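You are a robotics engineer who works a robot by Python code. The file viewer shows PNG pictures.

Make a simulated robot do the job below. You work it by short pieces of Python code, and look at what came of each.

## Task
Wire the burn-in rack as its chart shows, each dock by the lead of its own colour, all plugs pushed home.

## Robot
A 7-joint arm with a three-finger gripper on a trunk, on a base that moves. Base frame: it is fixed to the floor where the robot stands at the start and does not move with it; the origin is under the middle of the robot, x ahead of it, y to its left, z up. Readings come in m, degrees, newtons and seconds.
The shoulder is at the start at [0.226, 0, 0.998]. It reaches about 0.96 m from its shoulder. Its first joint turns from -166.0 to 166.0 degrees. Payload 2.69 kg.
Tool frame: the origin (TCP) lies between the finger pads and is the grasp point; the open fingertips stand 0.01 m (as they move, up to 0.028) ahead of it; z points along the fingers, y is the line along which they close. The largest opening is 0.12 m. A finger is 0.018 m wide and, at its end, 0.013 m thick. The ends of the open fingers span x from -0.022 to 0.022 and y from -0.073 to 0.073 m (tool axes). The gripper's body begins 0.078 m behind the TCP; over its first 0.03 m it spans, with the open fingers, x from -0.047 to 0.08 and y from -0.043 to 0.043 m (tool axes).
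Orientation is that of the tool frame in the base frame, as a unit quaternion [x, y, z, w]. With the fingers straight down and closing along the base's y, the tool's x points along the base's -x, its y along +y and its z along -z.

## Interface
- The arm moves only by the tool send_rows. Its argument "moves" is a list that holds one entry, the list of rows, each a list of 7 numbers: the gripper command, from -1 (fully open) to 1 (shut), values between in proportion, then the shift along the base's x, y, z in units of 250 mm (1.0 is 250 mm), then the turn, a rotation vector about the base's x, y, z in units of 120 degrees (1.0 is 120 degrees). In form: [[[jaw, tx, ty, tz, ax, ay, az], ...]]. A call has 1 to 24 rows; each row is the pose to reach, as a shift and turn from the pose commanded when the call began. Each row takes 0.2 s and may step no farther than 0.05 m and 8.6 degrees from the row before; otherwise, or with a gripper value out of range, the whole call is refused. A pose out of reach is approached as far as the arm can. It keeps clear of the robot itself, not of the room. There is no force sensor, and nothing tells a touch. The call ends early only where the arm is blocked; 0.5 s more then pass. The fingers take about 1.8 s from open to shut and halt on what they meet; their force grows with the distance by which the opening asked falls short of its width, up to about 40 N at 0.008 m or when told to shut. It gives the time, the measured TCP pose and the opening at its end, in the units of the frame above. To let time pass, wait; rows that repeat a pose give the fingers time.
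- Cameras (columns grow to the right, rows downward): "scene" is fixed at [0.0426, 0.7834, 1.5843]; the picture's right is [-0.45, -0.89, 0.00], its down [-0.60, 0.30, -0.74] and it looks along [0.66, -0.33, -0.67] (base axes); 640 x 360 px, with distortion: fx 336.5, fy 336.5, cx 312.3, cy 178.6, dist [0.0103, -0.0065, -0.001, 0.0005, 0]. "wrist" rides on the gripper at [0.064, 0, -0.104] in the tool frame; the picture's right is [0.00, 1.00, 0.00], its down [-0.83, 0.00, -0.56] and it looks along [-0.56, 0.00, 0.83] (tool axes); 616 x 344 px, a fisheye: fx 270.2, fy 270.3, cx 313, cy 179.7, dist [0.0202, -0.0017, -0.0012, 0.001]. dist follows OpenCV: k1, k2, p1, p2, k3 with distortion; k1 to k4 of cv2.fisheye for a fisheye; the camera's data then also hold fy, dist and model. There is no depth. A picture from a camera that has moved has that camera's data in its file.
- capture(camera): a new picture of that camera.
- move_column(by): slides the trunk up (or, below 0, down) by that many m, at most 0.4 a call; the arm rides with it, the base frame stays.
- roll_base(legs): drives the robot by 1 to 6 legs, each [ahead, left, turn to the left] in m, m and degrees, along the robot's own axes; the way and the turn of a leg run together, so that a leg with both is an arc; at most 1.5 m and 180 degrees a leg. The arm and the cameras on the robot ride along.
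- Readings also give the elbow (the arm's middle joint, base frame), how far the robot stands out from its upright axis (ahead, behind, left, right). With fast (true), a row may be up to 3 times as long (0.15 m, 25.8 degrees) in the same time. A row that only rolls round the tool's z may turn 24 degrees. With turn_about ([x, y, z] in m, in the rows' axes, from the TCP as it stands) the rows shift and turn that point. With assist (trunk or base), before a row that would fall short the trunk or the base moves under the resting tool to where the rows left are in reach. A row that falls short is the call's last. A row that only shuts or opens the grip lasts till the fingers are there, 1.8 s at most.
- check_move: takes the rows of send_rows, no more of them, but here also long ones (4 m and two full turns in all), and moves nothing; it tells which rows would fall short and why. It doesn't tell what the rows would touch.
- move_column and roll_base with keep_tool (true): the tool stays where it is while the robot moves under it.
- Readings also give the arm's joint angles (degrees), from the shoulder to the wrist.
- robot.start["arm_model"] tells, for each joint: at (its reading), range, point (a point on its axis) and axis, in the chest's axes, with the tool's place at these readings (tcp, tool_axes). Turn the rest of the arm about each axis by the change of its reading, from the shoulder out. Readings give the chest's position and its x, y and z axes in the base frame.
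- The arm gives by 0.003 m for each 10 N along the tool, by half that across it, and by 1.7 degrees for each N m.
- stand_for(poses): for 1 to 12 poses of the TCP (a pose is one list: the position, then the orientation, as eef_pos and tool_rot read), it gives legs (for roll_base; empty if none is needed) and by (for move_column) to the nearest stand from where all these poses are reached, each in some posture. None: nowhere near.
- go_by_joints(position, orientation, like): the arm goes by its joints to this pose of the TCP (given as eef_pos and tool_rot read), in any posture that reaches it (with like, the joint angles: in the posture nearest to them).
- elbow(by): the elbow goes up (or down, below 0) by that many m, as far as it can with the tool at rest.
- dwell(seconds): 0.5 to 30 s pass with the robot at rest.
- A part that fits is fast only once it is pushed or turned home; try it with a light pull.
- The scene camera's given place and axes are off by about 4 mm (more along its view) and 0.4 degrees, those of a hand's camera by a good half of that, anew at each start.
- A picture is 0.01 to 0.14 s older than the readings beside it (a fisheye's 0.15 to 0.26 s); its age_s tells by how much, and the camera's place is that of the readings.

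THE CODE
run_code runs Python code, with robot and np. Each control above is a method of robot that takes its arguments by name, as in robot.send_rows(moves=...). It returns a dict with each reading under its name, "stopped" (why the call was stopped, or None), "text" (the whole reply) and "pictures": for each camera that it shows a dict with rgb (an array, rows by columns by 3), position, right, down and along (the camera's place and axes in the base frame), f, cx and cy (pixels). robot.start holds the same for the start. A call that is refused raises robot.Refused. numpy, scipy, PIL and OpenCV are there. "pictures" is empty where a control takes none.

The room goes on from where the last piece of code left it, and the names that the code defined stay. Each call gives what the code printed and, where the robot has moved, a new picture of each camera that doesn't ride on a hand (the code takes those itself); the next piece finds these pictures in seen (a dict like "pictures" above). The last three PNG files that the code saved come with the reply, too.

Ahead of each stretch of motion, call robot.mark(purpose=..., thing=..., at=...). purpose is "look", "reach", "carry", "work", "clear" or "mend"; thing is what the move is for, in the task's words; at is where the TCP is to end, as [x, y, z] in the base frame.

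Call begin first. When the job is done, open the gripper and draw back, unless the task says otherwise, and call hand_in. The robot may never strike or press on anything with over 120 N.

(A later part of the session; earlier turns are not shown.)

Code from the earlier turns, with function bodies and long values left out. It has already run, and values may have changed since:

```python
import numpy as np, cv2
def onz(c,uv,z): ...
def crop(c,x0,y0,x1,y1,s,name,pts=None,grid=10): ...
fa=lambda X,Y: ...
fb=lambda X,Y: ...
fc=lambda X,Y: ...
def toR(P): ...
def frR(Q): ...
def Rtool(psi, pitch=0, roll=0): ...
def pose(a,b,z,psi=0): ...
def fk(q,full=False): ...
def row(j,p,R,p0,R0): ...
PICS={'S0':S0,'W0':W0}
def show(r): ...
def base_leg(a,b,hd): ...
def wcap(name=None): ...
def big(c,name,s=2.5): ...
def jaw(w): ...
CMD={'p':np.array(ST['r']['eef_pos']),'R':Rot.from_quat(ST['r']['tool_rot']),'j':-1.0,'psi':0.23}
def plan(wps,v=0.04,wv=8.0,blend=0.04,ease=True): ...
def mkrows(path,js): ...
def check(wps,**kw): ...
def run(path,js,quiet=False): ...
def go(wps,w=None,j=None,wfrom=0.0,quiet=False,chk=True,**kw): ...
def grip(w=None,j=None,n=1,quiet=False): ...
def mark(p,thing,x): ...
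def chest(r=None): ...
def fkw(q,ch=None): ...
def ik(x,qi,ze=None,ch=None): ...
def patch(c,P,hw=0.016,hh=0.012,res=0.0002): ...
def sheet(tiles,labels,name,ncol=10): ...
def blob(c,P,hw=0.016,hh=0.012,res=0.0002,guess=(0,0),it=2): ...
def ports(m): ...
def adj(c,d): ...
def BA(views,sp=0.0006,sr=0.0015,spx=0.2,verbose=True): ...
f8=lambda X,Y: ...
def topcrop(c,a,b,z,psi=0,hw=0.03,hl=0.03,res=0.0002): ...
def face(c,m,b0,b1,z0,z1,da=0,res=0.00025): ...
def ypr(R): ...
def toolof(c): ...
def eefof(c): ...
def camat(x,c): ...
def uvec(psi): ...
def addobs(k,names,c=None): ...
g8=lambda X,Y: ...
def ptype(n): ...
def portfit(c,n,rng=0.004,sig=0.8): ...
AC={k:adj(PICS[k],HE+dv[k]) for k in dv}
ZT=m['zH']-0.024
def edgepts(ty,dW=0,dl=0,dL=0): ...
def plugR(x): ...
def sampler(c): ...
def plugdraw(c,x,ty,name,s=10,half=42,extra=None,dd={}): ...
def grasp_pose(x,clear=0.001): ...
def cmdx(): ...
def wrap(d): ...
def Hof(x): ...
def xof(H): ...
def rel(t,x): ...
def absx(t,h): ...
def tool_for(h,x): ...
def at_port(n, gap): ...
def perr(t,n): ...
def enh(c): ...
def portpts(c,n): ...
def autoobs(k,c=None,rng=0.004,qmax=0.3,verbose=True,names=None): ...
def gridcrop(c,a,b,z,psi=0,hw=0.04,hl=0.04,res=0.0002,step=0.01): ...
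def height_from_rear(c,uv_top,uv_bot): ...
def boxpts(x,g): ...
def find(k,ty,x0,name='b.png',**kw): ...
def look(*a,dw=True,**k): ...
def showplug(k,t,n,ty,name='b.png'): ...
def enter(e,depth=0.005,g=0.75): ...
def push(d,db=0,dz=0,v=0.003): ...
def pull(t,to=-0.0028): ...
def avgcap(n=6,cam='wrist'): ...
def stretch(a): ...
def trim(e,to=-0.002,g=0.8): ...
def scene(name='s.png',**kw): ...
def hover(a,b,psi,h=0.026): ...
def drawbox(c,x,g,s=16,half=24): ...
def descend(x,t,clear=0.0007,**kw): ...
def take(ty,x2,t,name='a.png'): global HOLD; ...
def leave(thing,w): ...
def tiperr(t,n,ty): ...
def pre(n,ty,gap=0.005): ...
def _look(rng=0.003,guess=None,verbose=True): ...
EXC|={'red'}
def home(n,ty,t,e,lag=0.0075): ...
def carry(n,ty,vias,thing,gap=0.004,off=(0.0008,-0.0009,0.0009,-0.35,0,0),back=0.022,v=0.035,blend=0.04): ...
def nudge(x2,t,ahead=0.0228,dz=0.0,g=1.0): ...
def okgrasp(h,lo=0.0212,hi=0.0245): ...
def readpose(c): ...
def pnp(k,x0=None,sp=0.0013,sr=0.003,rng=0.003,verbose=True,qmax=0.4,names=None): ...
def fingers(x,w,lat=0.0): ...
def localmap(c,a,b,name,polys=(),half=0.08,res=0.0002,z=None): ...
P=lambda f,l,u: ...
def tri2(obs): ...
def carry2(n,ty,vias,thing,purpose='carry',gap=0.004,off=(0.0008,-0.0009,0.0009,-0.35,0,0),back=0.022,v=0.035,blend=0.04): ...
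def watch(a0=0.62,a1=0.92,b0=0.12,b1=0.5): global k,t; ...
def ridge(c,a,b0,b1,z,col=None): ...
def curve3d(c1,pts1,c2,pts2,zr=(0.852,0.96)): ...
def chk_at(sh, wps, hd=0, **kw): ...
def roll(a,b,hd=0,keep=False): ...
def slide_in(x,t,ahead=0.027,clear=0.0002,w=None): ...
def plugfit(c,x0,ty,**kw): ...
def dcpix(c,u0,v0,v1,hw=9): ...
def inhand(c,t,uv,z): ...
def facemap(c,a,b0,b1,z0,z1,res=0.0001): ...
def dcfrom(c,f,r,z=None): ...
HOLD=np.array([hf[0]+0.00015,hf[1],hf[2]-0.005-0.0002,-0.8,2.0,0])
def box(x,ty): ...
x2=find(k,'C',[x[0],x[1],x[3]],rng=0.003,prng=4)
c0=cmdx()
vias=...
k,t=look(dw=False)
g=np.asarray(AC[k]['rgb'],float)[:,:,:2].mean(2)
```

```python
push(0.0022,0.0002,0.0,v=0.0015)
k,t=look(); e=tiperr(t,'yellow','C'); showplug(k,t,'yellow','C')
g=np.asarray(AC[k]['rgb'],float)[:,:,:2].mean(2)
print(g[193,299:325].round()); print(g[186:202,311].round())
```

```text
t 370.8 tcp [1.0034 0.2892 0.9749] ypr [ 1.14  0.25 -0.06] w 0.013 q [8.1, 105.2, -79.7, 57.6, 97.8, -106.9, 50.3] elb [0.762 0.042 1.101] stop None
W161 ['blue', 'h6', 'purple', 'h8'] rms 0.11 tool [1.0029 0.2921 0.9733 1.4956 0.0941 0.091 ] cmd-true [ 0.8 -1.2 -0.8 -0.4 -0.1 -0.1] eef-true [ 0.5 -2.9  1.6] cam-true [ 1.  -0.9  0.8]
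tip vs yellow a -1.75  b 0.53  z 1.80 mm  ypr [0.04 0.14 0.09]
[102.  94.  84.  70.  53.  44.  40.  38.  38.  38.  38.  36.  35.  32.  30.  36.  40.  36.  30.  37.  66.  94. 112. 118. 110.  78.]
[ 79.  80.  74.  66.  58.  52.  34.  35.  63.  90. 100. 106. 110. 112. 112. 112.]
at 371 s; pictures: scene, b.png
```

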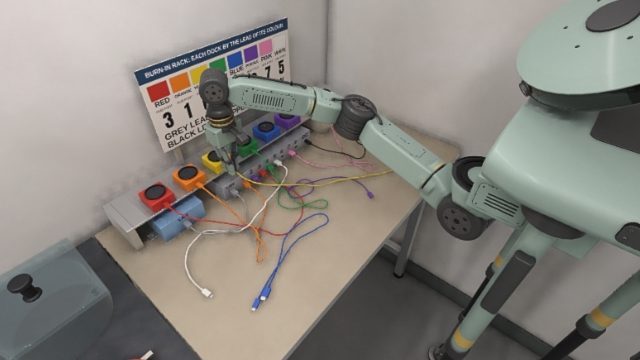

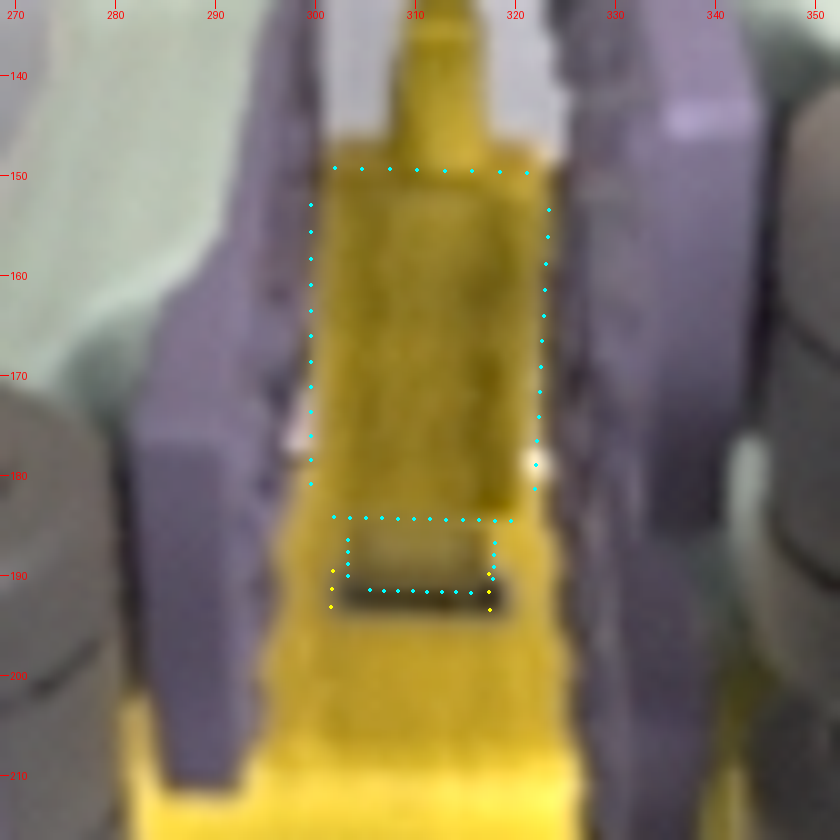

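```python
e_=e.copy(); e_[1]=-0.00025; e_[2]=0.0016
c0=cmdx(); d=np.array([0,-e_[1],-e_[2],0,0,0])
path=np.array([c0+d*0.7,c0+d+[0.0003,0,0,0,0,0],c0+d+[0.001,0,0,0,0,0],c0+d+[0.0025,0,0,0,0,0],c0+d+[0.004,0,0,0,0,0],c0+d+[0.005,0,0,0,0,0]])
run(path,[CMD['j']]*len(path))
k,t=look(); e=tiperr(t,'yellow','C'); showplug(k,t,'yellow','C')
```

```text
t 374.7 tcp [1.0069 0.2893 0.972 ] ypr [ 1.14  0.25 -0.06] w 0.013 q [7.5, 105.0, -79.8, 56.3, 97.4, -106.9, 49.5] elb [0.762 0.047 1.101] stop None
W162 ['blue', 'h6', 'h8'] rms 0.04 tool [ 1.006   0.2919  0.9716  1.5874  0.03   -0.0666] cmd-true [ 2.7 -0.7 -0.7 -0.5 -0.1  0.1] eef-true [ 1.  -2.6  0.3] cam-true [ 0.4 -1.1  0.5]
tip vs yellow a 1.29  b 0.31  z 0.08 mm  ypr [ 0.13  0.08 -0.07]
at 375 s; pictures: scene, b.png
```

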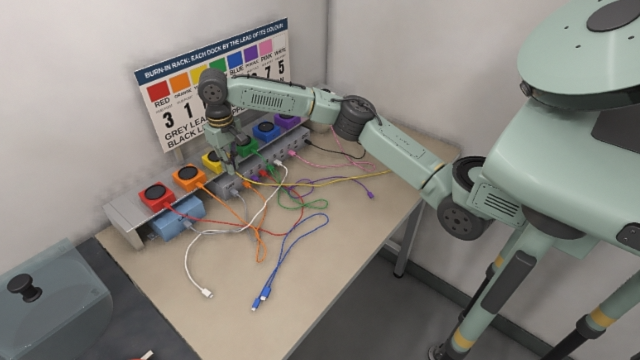

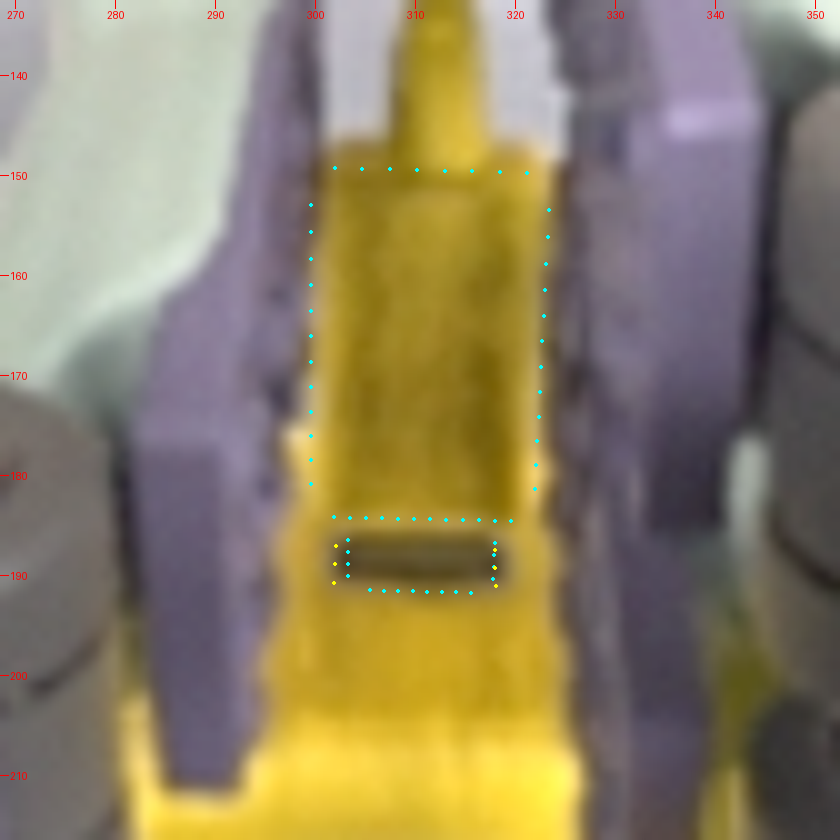

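```python
k,t,e,ok=home('yellow','C',t,e,lag=0.008); big(PICS[k],'c.png')
```

```text
t 376.7 tcp [1.0096 0.2906 0.9726] ypr [ 1.14  0.38 -0.15] w 0.013 q [6.6, 105.0, -80.1, 54.5, 97.0, -107.1, 48.6] elb [0.763 0.054 1.1  ] stop None
advanced 2.7 mm
t 377.3 tcp [1.0111 0.291  0.9736] ypr [ 1.14  1.04 -0.48] w 0.013 q [5.7, 105.0, -80.3, 52.5, 97.0, -107.8, 47.5] elb [0.762 0.059 1.1  ] stop None
W163 ['blue', 'h6'] rms 0.02 tool [ 1.0108  0.2934  0.9729  1.5076 -0.9297 -0.158 ] cmd-true [ 8.  -2.2 -2.  -0.4  0.9  0.2] eef-true [ 0.3 -2.4  0.7] cam-true [ 1.4 -2.3  0.4]
tip vs yellow a 5.70  b 1.74  z 0.91 mm  ypr [ 0.05 -0.87 -0.18]
t 378.7 tcp [1.0107 0.2906 0.972 ] ypr [ 1.01 -0.34 -0.07] w 0.013 q [7.6, 105.8, -81.1, 56.1, 98.3, -105.8, 49.3] elb [0.765 0.046 1.106] stop None
W164 ['blue', 'h6', 'h8'] rms 0.04 tool [1.0097 0.2923 0.9714 1.482  0.5832 0.1139] cmd-true [-1.5 -1.2 -0.5 -0.4 -0.6 -0.1] eef-true [ 0.9 -1.7  0.5] cam-true [ 0.4  0.1 -1. ]
tip vs yellow a 5.26  b 0.79  z 0.11 mm  ypr [0.03 0.63 0.13]
HOME and fast
at 379 s; pictures: scene, b.png, c.png
```

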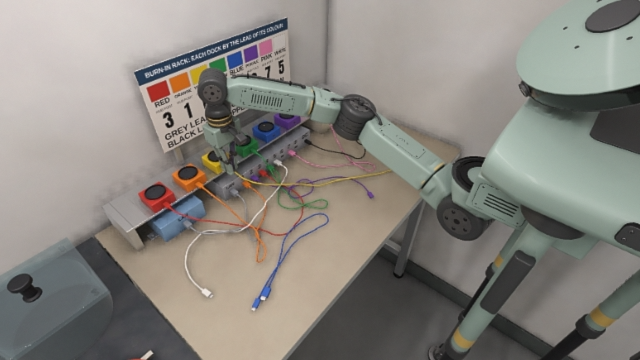

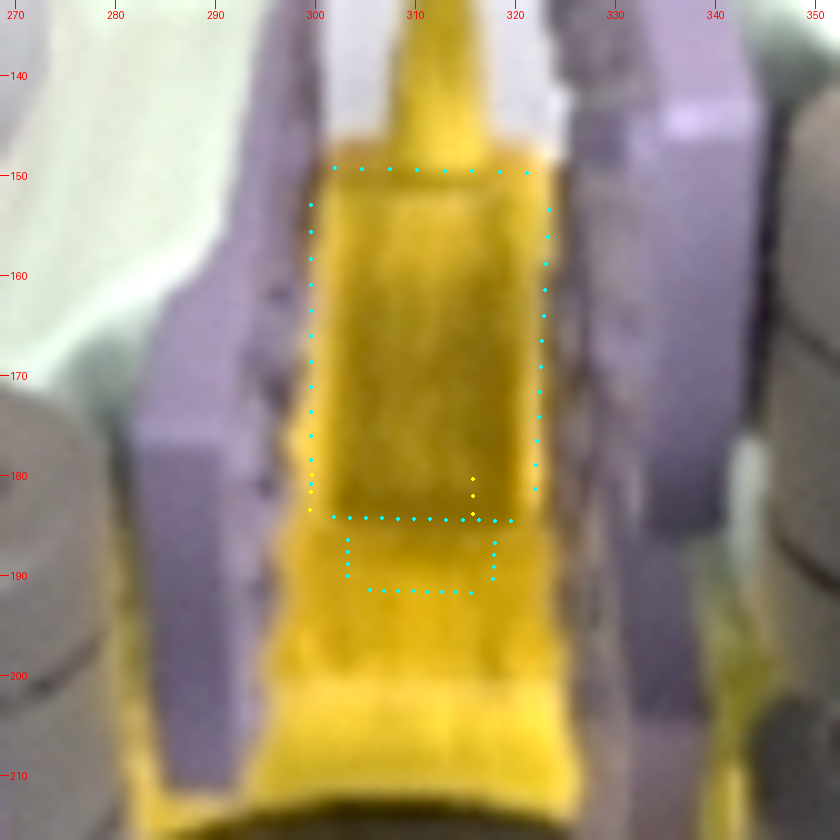

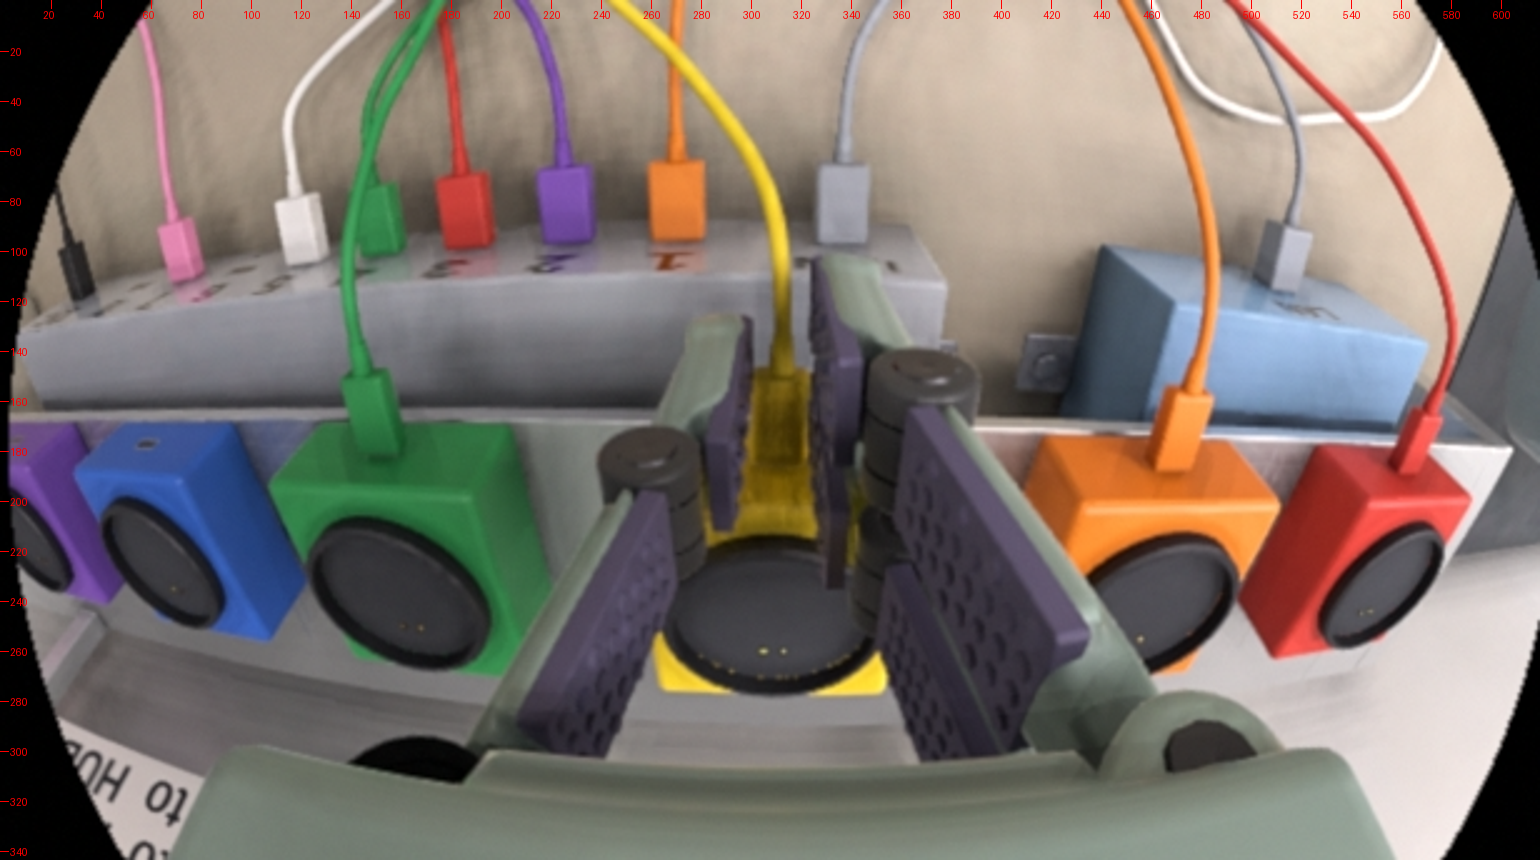

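```python
S=scene('s.png',a0=0.55,a1=1.1,b0=-0.4,b1=0.66,res=0.0007)
```

```text
at 379 s; pictures: s.png
```

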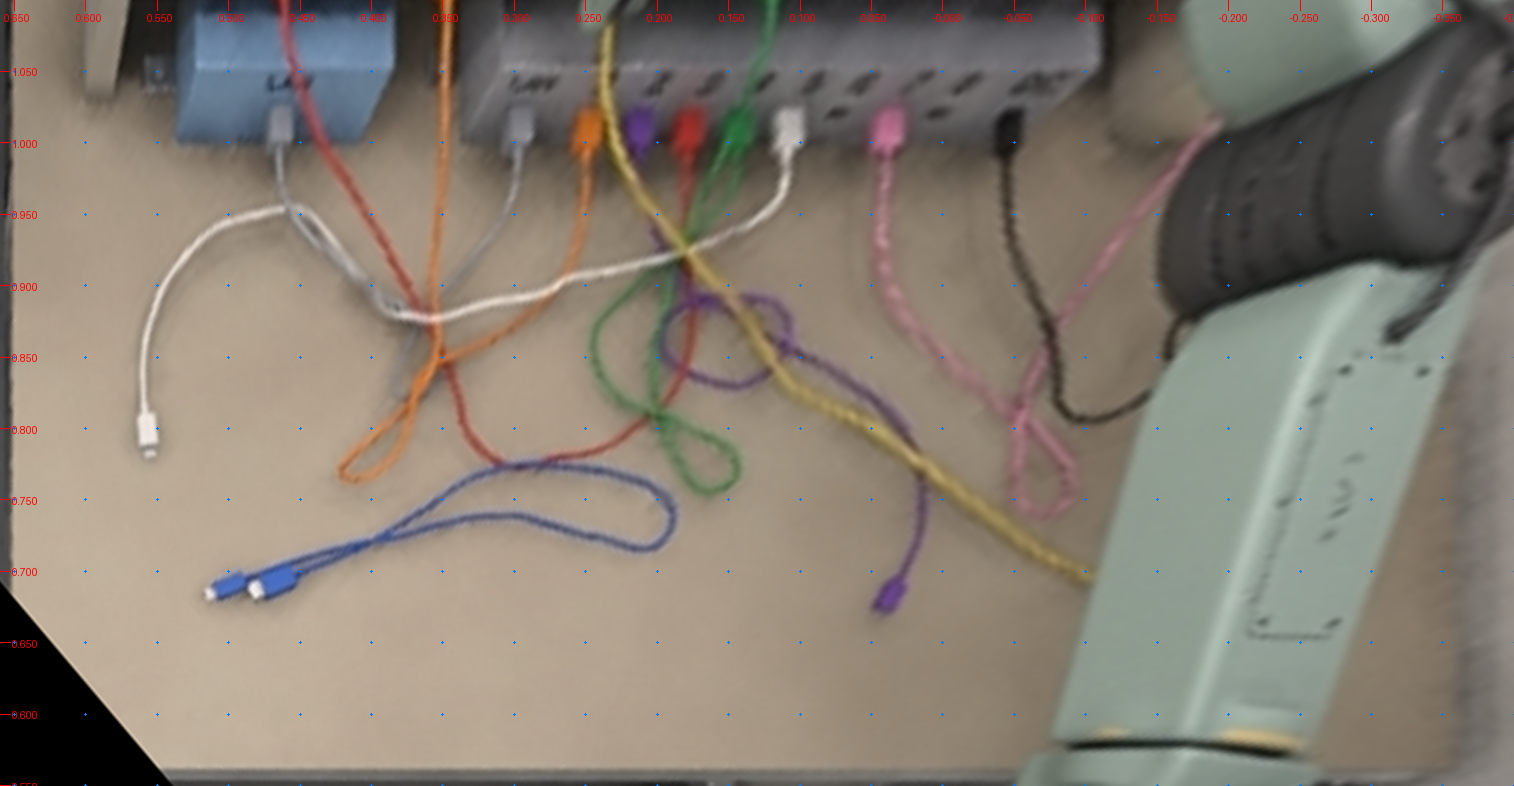

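```python
c0=leave('yellow lead, small plug',0.025)
XF=-0.023
Hv=hover(0.655,-0.212,-118,h=0.035)
mark('reach','yellow lead, big plug',Hv-[0,0,0.035,0,0,0])
go([c0+[-0.008,0,0.045,0,0,0],[0.85,0.10,1.01,-50,0,0],Hv+[0.02,0.03,0.03,8,0,0],Hv],w=0.027,wfrom=0.3,v=0.048,blend=0.04)
k,t=look(); big(PICS[k],'a.png')
```

```text
t 384.1 tcp [ 0.6642 -0.1922  0.9106] ypr [-118.18    0.39   -0.26] w 0.0262 q [111.5, 102.8, -71.5, 127.0, 111.9, -96.4, 136.5] elb [ 0.314 -0.273  1.092] stop None
W165 [] rms -1.00 tool [   0.664    -0.1902    0.9099 -117.6481   -0.1656   -0.017 ] cmd-true [ 2.2 -1.7  3.4 -0.4  0.2  0. ] eef-true [ 0.6 -1.6  1.2] cam-true [ 0.6 -0.7  0.5]
at 385 s; pictures: scene, a.png
```

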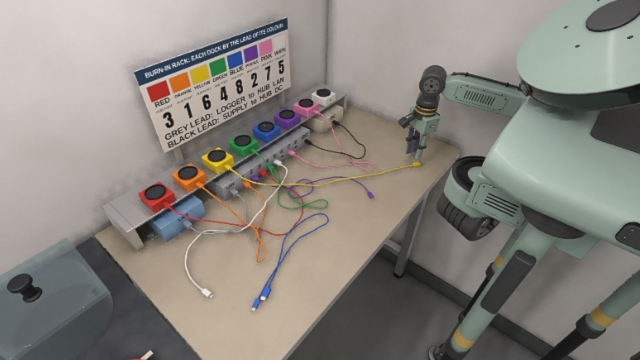

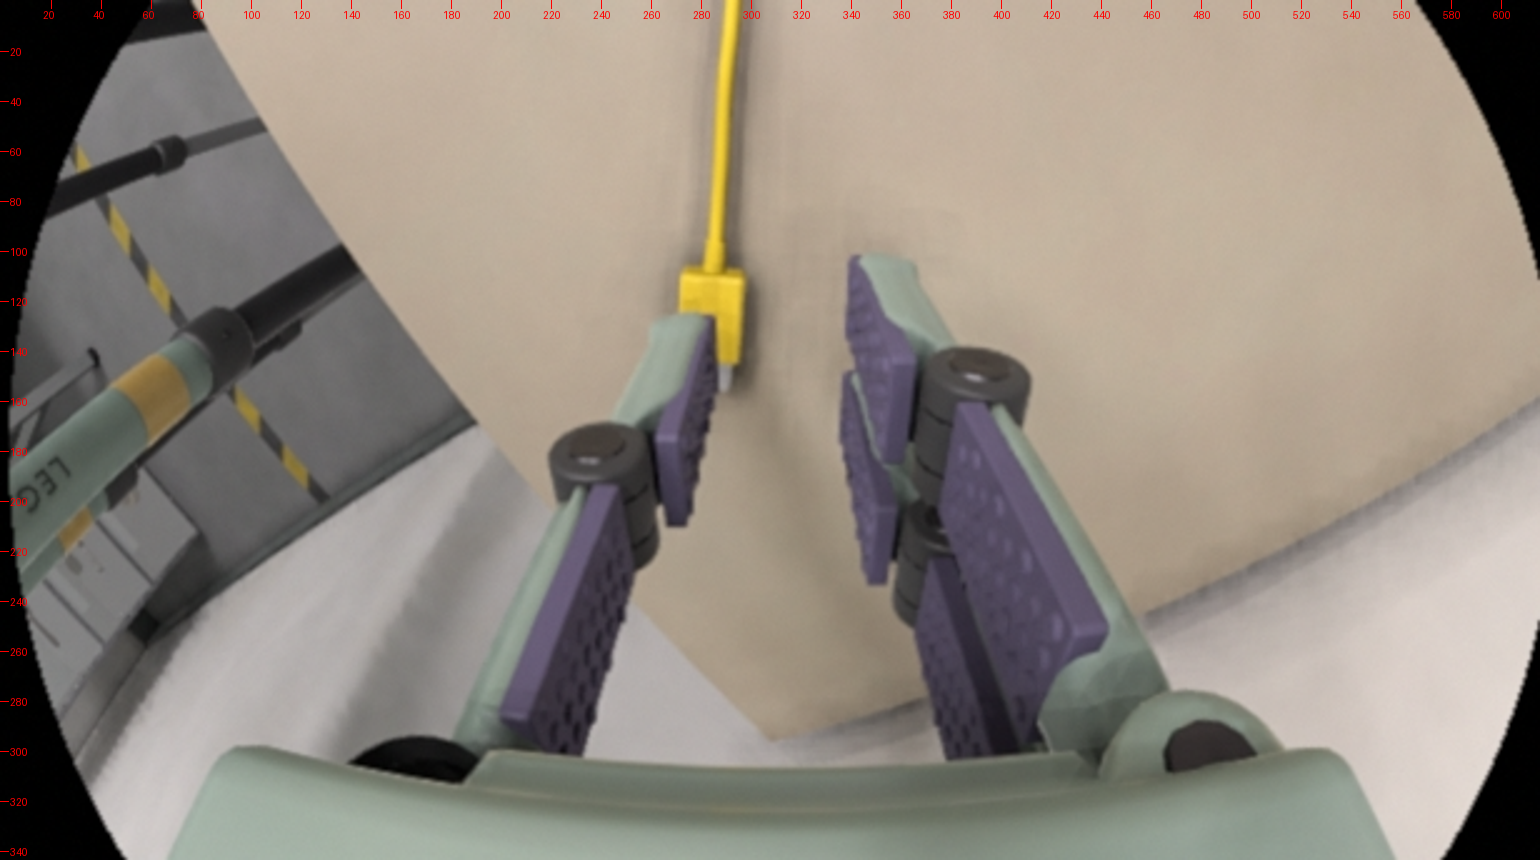

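```python
P=toR(np.ravel(onz(AC[k],(283,144.5),ZT+0.008)))
x=find(k,'A',[P[0],P[1],-122],rng=0.001,prng=2)
```

```text
plug [   0.6419   -0.1913    0.8563 -122.9317    0.        0.    ] in hand mm [ 11.35 -19.01 -53.61] [-5.28  0.16  0.03]
at 385 s; pictures: b.png
```

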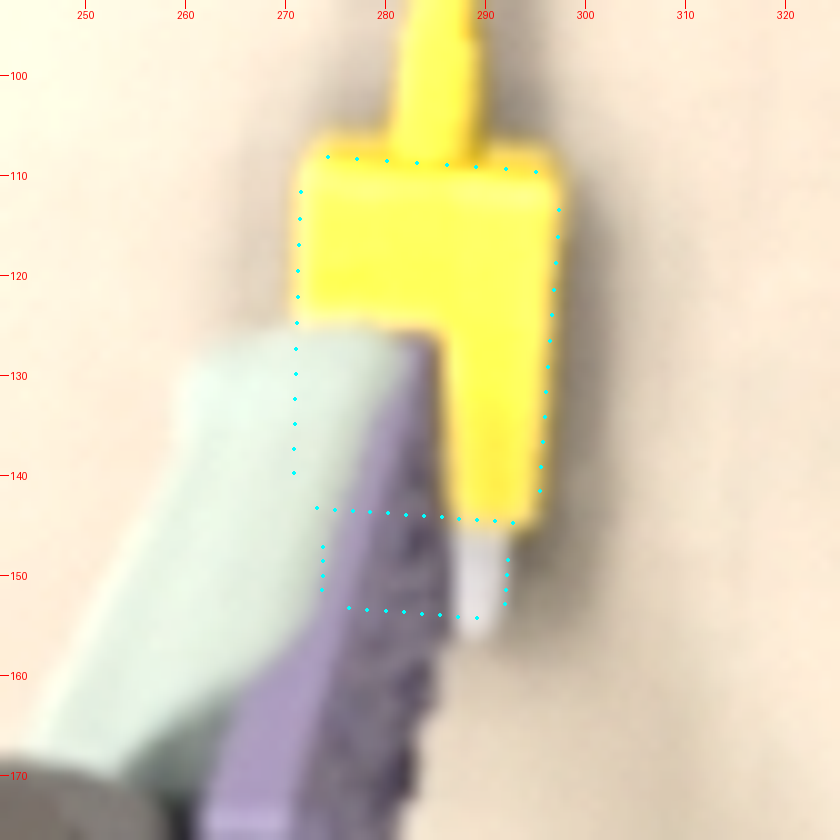

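```python
e1,e2=uvec(x[3]); x[:2]+=0.0005*e1[:2]
c0=cmdx(); tt=t.copy(); tt[:2]=c0[:2]-np.array([0.0008,-0.0014])  # expected steady offset
descend(x,tt,clear=0.0005)
k,t=look(); x2=find(k,'A',[x[0],x[1],x[3]],rng=0.002,prng=2); h=rel(t,x2); print(okgrasp(h))
if okgrasp(h): k,t=take('A',x2,t); print(HOLD)
```

```text
t 386.0 tcp [ 0.6558 -0.1723  0.8794] ypr [-123.3     0.07   -0.09] w 0.0262 q [112.6, 102.5, -74.8, 132.4, 109.6, -92.4, 144.6] elb [ 0.309 -0.272  1.091] stop None
W166 [] rms -1.00 tool [   0.6546   -0.1715    0.878  -122.9154   -0.0278   -0.0029] cmd-true [ 0.8 -2.5  2.2 -0.4  0.   0. ] eef-true [ 1.1 -0.9  1.3] cam-true [ 0.1 -1.4  0.4]
plug [   0.6409   -0.1909    0.8563 -123.509     0.        0.    ] in hand mm [ 23.71  -1.02 -21.7 ] [-0.59  0.03  0.  ]
True
t 387.5 tcp [ 0.6558 -0.1725  0.8793] ypr [-123.3     0.07   -0.09] w 0.016 q [112.7, 102.5, -74.8, 132.4, 109.6, -92.4, 144.5] elb [ 0.312 -0.274  1.086] stop None
W167 [] rms -1.00 tool [   0.6547   -0.1716    0.878  -122.9154   -0.0278   -0.0029] cmd-true [ 0.7 -2.5  2.2 -0.4  0.   0. ] eef-true [ 1.2 -0.9  1.3] cam-true [ 0.  -1.4  0.3]
plug [   0.6409   -0.1909    0.8563 -123.5418    0.        0.    ] in hand mm [ 23.68  -1.01 -21.65] [-0.63  0.03  0.  ]
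size-based dz mm 1.10
[ 0.02368154 -0.00101142 -0.02164612 -0.62641155  0.02773854  0.        ]
at 388 s; pictures: scene, b.png, a.png
```

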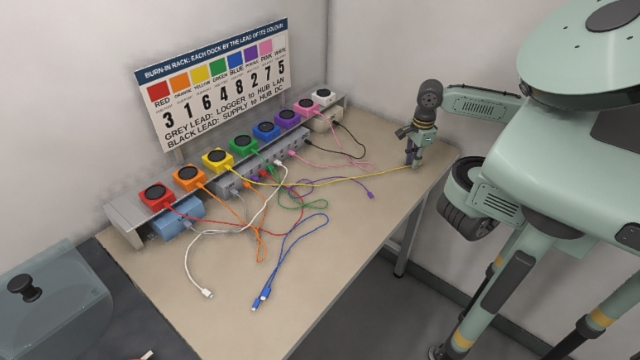

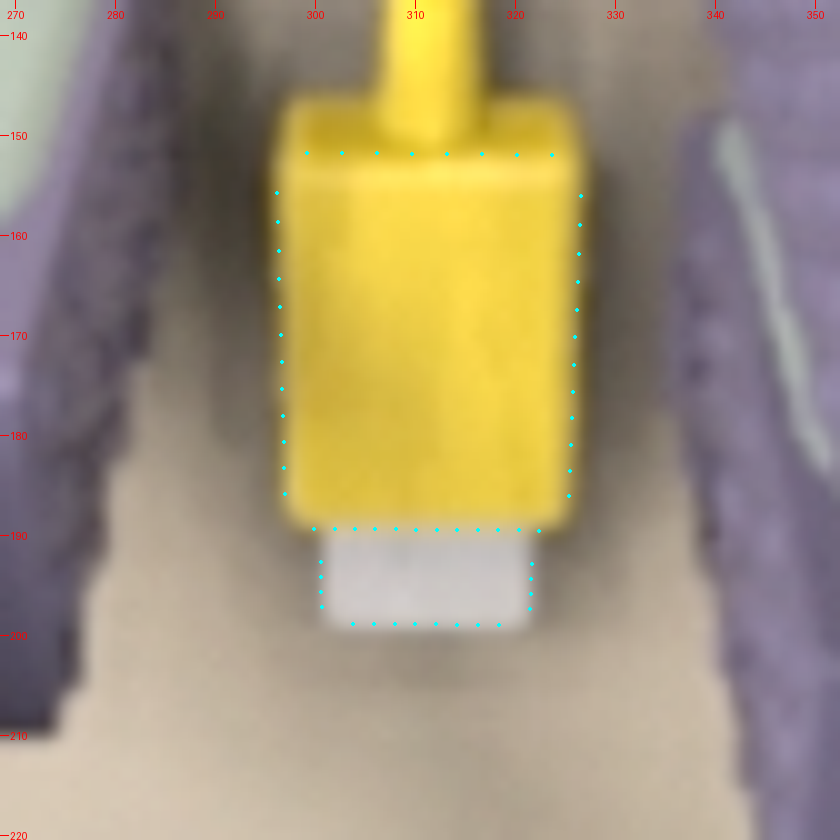

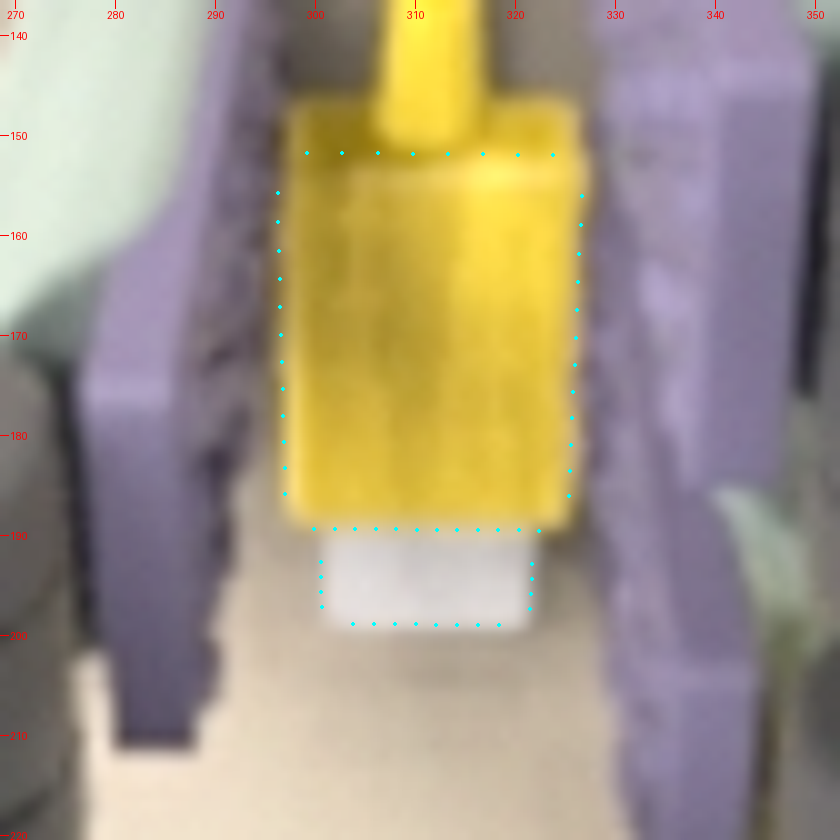

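```python
c0=cmdx()
vias=[c0+[0.006,0.003,0.04,4,0,0],[0.76,-0.085,0.965,-70,0,0],[0.86,0.06,0.95,-15,0,0],[0.915,0.089,0.915,0,0,0]]
k,t,e=carry('h6','A',vias,'yellow lead, big plug to hub port 6')
```

```text
t 392.0 tcp [0.9679 0.0885 0.8994] ypr [ 0.31 -0.09 -0.14] w 0.016 q [41.0, 99.5, -80.0, 87.4, 98.9, -100.4, 47.2] elb [ 0.704 -0.147  1.065] stop None
W168 ['h8'] rms 0.00 tool [ 0.9681  0.0896  0.8981  0.5997  0.2559 -0.0324] cmd-true [-0.   0.2  0.7 -0.3 -0.3  0. ] eef-true [-0.4 -1.4  1.5] cam-true [ 1.6  0.1 -0.3]
tip vs h6 a -3.08  b -1.15  z 0.33 mm  ypr [-0.03  0.28 -0.03]
at 393 s; pictures: scene, b.png, c.png
```

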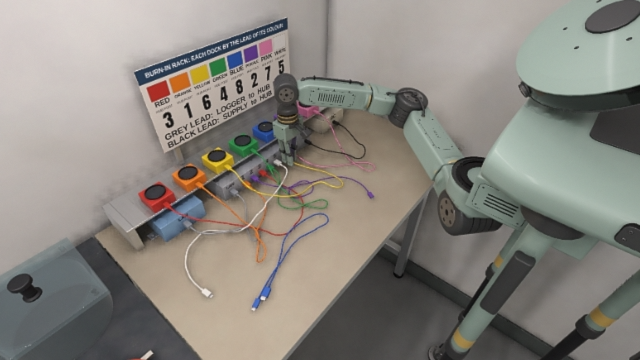

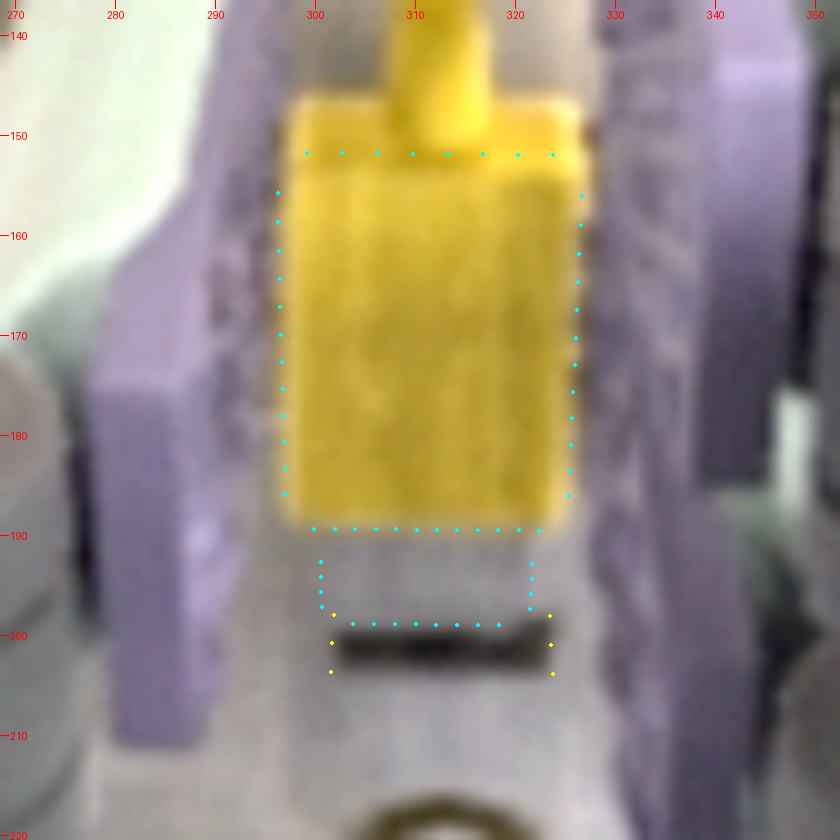

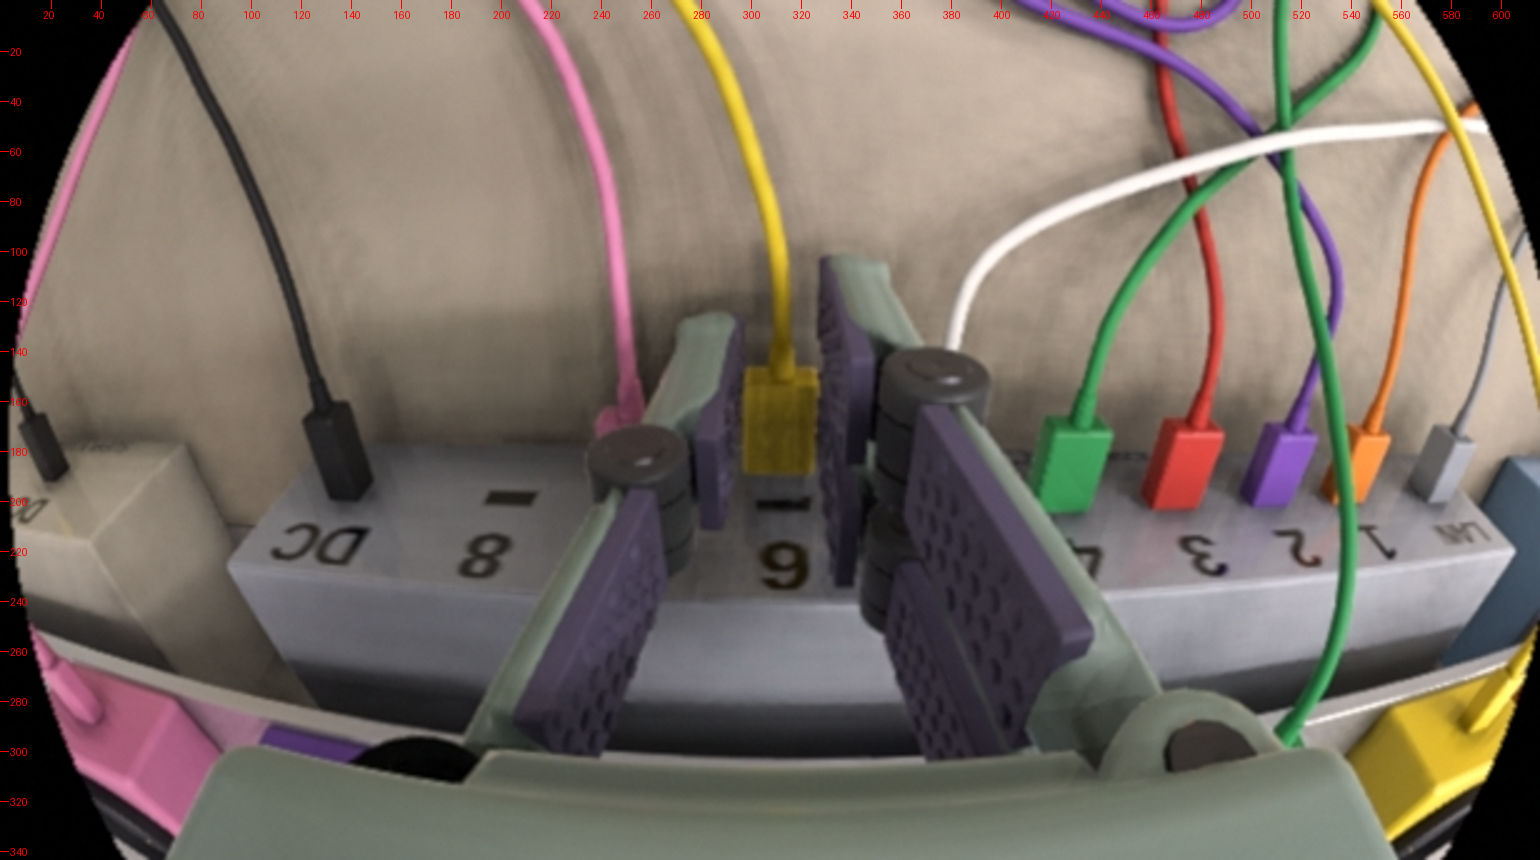

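```python
c0=cmdx(); d=np.array([0,0.0005,-0.0001,0,0,0])
path=np.array([c0+d+[0.001,0,0,0,0,0],c0+d+[0.002,0,0,0,0,0],c0+d+[0.0035,0,0,0,0,0],c0+d+[0.005,0,0,0,0,0],c0+d+[0.0065,0,0,0,0,0]])
run(path,[CMD['j']]*len(path))
k,t=look(); e=tiperr(t,'h6','A'); showplug(k,t,'h6','A'); crop(PICS[k],440,10,616,110,8,'a.png')
```

```text
t 393.8 tcp [0.972  0.0905 0.8995] ypr [ 0.2   0.21 -0.43] w 0.0164 q [40.1, 99.5, -80.2, 86.0, 98.7, -100.7, 46.9] elb [ 0.71  -0.141  1.063] stop None
W169 ['h8'] rms 0.00 tool [ 0.9722  0.0918  0.8984  0.4454 -0.0499 -0.2465] cmd-true [ 2.3 -1.4  0.3 -0.2  0.   0.2] eef-true [-0.2 -1.1  1.1] cam-true [ 1.9 -0.7  0.8]
tip vs h6 a 0.96  b 0.81  z 0.48 mm  ypr [-0.18 -0.02 -0.25]
at 394 s; pictures: scene, b.png, a.png
```

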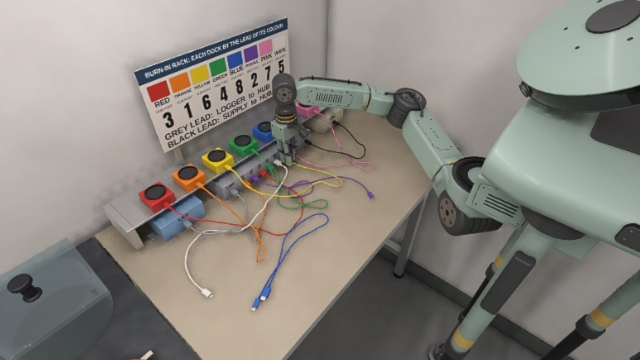

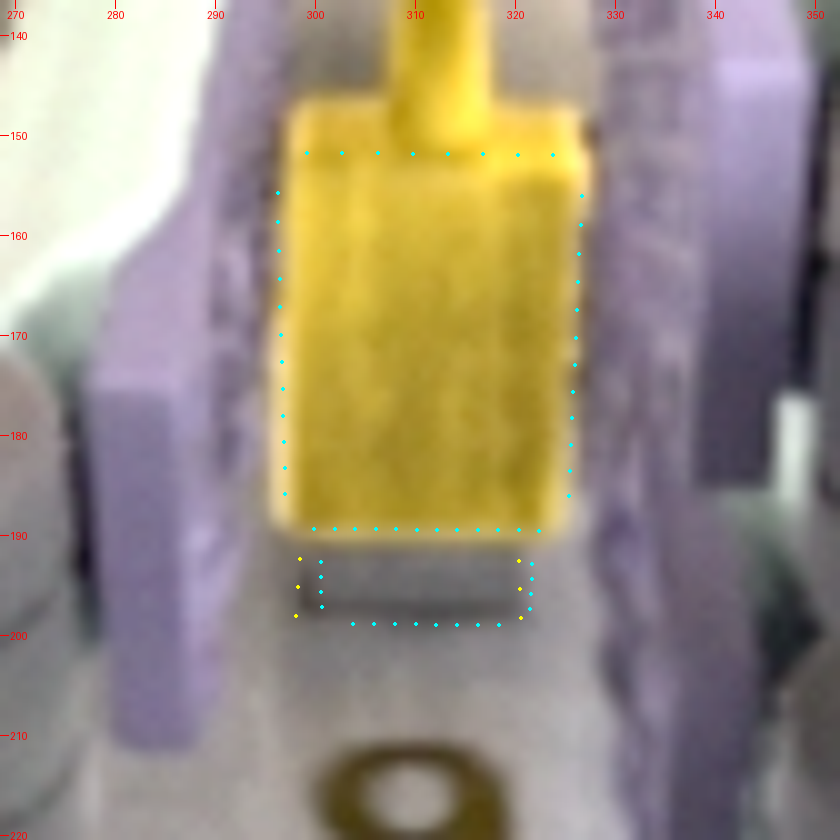

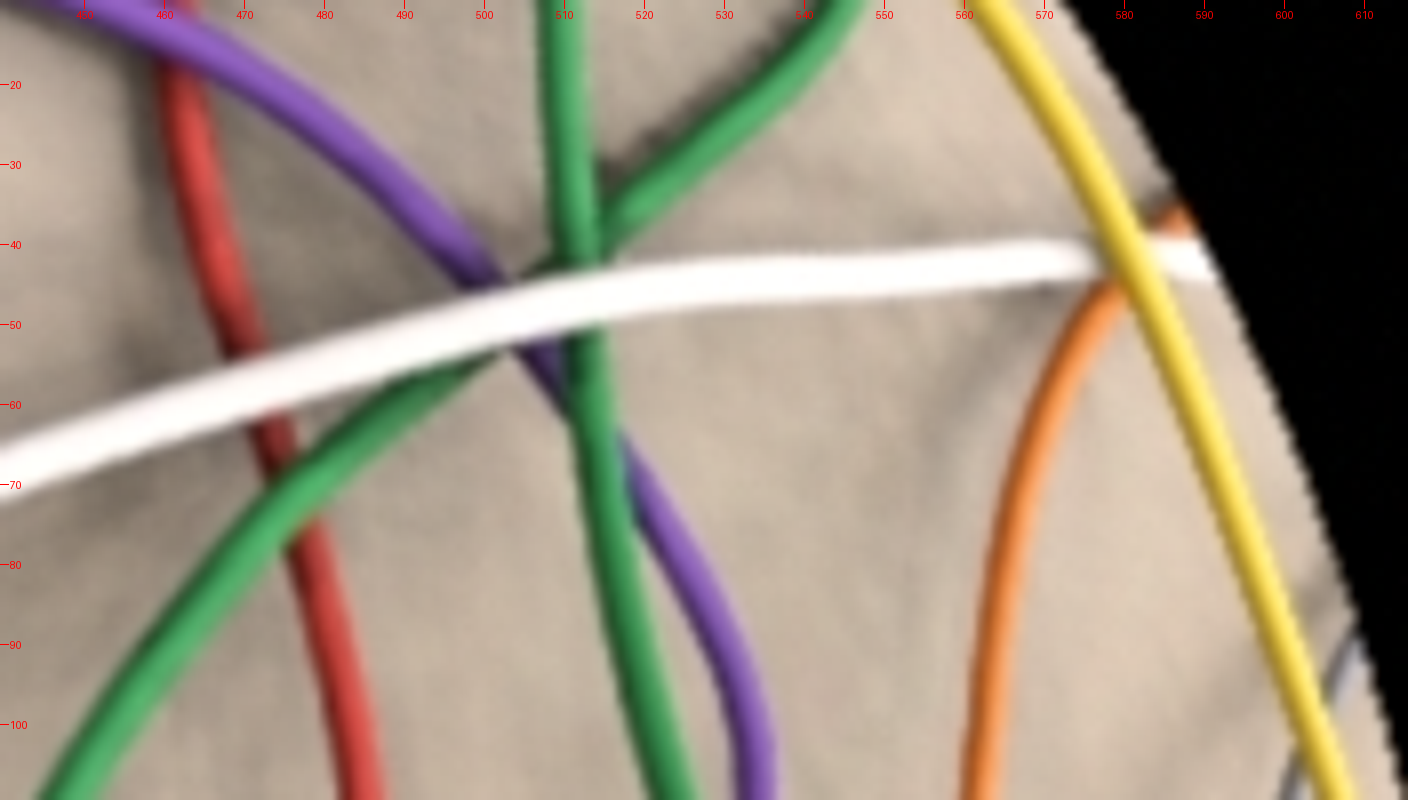

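```python
push(0.002,-0.0006,-0.0001,v=0.002); t2=t.copy(); e2=e.copy()
k,t=look(); e=tiperr(t,'h6','A'); showplug(k,t,'h6','A','a.png')
if e[0]>0.002:
    k,t,e,ok=home('h6','A',t,e,lag=0.008); big(PICS[k],'c.png')
```

```text
t 395.1 tcp [0.974  0.0906 0.8998] ypr [ 0.53  0.25 -0.06] w 0.0164 q [40.0, 99.4, -80.2, 85.6, 98.8, -100.7, 46.2] elb [ 0.707 -0.143  1.064] stop None
W170 ['h8'] rms 0.00 tool [ 0.9731  0.0913  0.8984  0.8335  0.0124 -0.0341] cmd-true [ 3.5 -1.5  0.2 -0.6 -0.   0. ] eef-true [ 1.  -0.6  1.2] cam-true [ 0.5 -1.2  0.5]
tip vs h6 a 1.81  b 0.62  z 0.47 mm  ypr [ 0.21  0.04 -0.03]
at 396 s; pictures: scene, a.png
```

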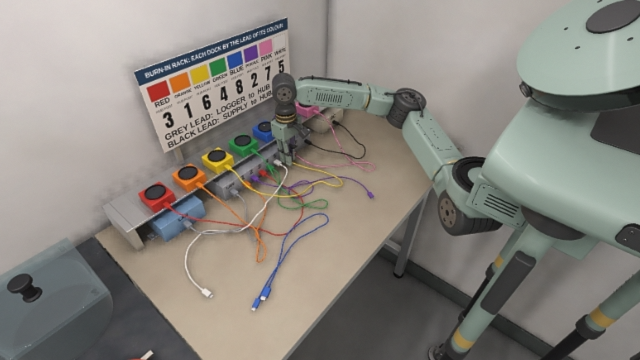

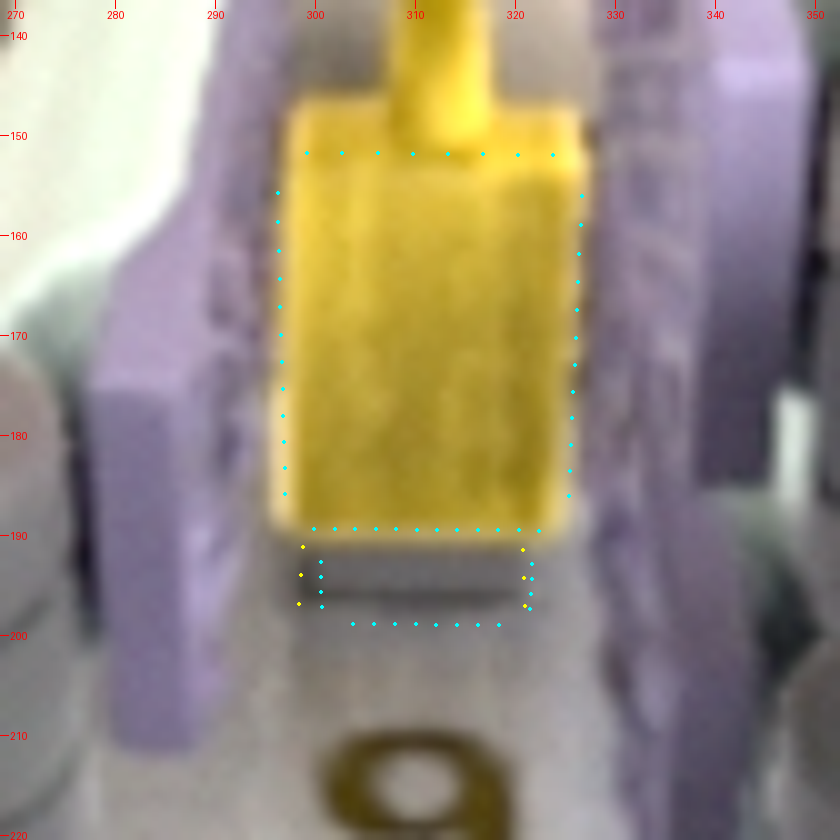

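```python
push(0.0,-0.0004,0,v=0.003) if False else None
k,t,e,ok=home('h6','A',t,e,lag=0.008); big(PICS[k],'c.png')
```

```text
t 396.2 tcp [0.9783 0.0901 0.9001] ypr [ 0.42  0.38 -0.15] w 0.0164 q [39.4, 99.4, -80.3, 84.4, 98.6, -100.9, 45.8] elb [ 0.71  -0.14   1.064] stop None
advanced 4.2 mm
t 396.9 tcp [0.9796 0.0891 0.9001] ypr [ 0.67  1.13 -0.35] w 0.0161 q [38.7, 100.1, -81.1, 82.8, 99.8, -101.1, 44.7] elb [ 0.712 -0.132  1.066] stop None
W171 ['h8'] rms 0.00 tool [ 0.9784  0.0911  0.8989  0.9724 -1.0212 -0.2201] cmd-true [ 8.4 -1.3 -0.3 -0.7  1.   0.2] eef-true [ 1.2 -1.9  1.2] cam-true [-0.2  0.1  0.1]
tip vs h6 a 6.80  b 0.40  z 0.43 mm  ypr [ 0.35 -0.99 -0.23]
t 398.2 tcp [0.9772 0.0907 0.8999] ypr [ 0.31 -0.54 -0.23] w 0.0161 q [40.0, 100.0, -80.6, 85.4, 98.8, -99.9, 46.1] elb [ 0.709 -0.142  1.067] stop None
W172 ['h8'] rms 0.00 tool [ 0.9771  0.0914  0.8985  0.6897  0.6588 -0.1101] cmd-true [-1.2 -1.7  0.1 -0.4 -0.7  0.1] eef-true [ 0.  -0.8  1.4] cam-true [ 0.5 -0.4 -0.7]
tip vs h6 a 6.13  b 0.67  z 0.95 mm  ypr [ 0.06  0.69 -0.1 ]
HOME and fast
at 399 s; pictures: scene, b.png, c.png
```

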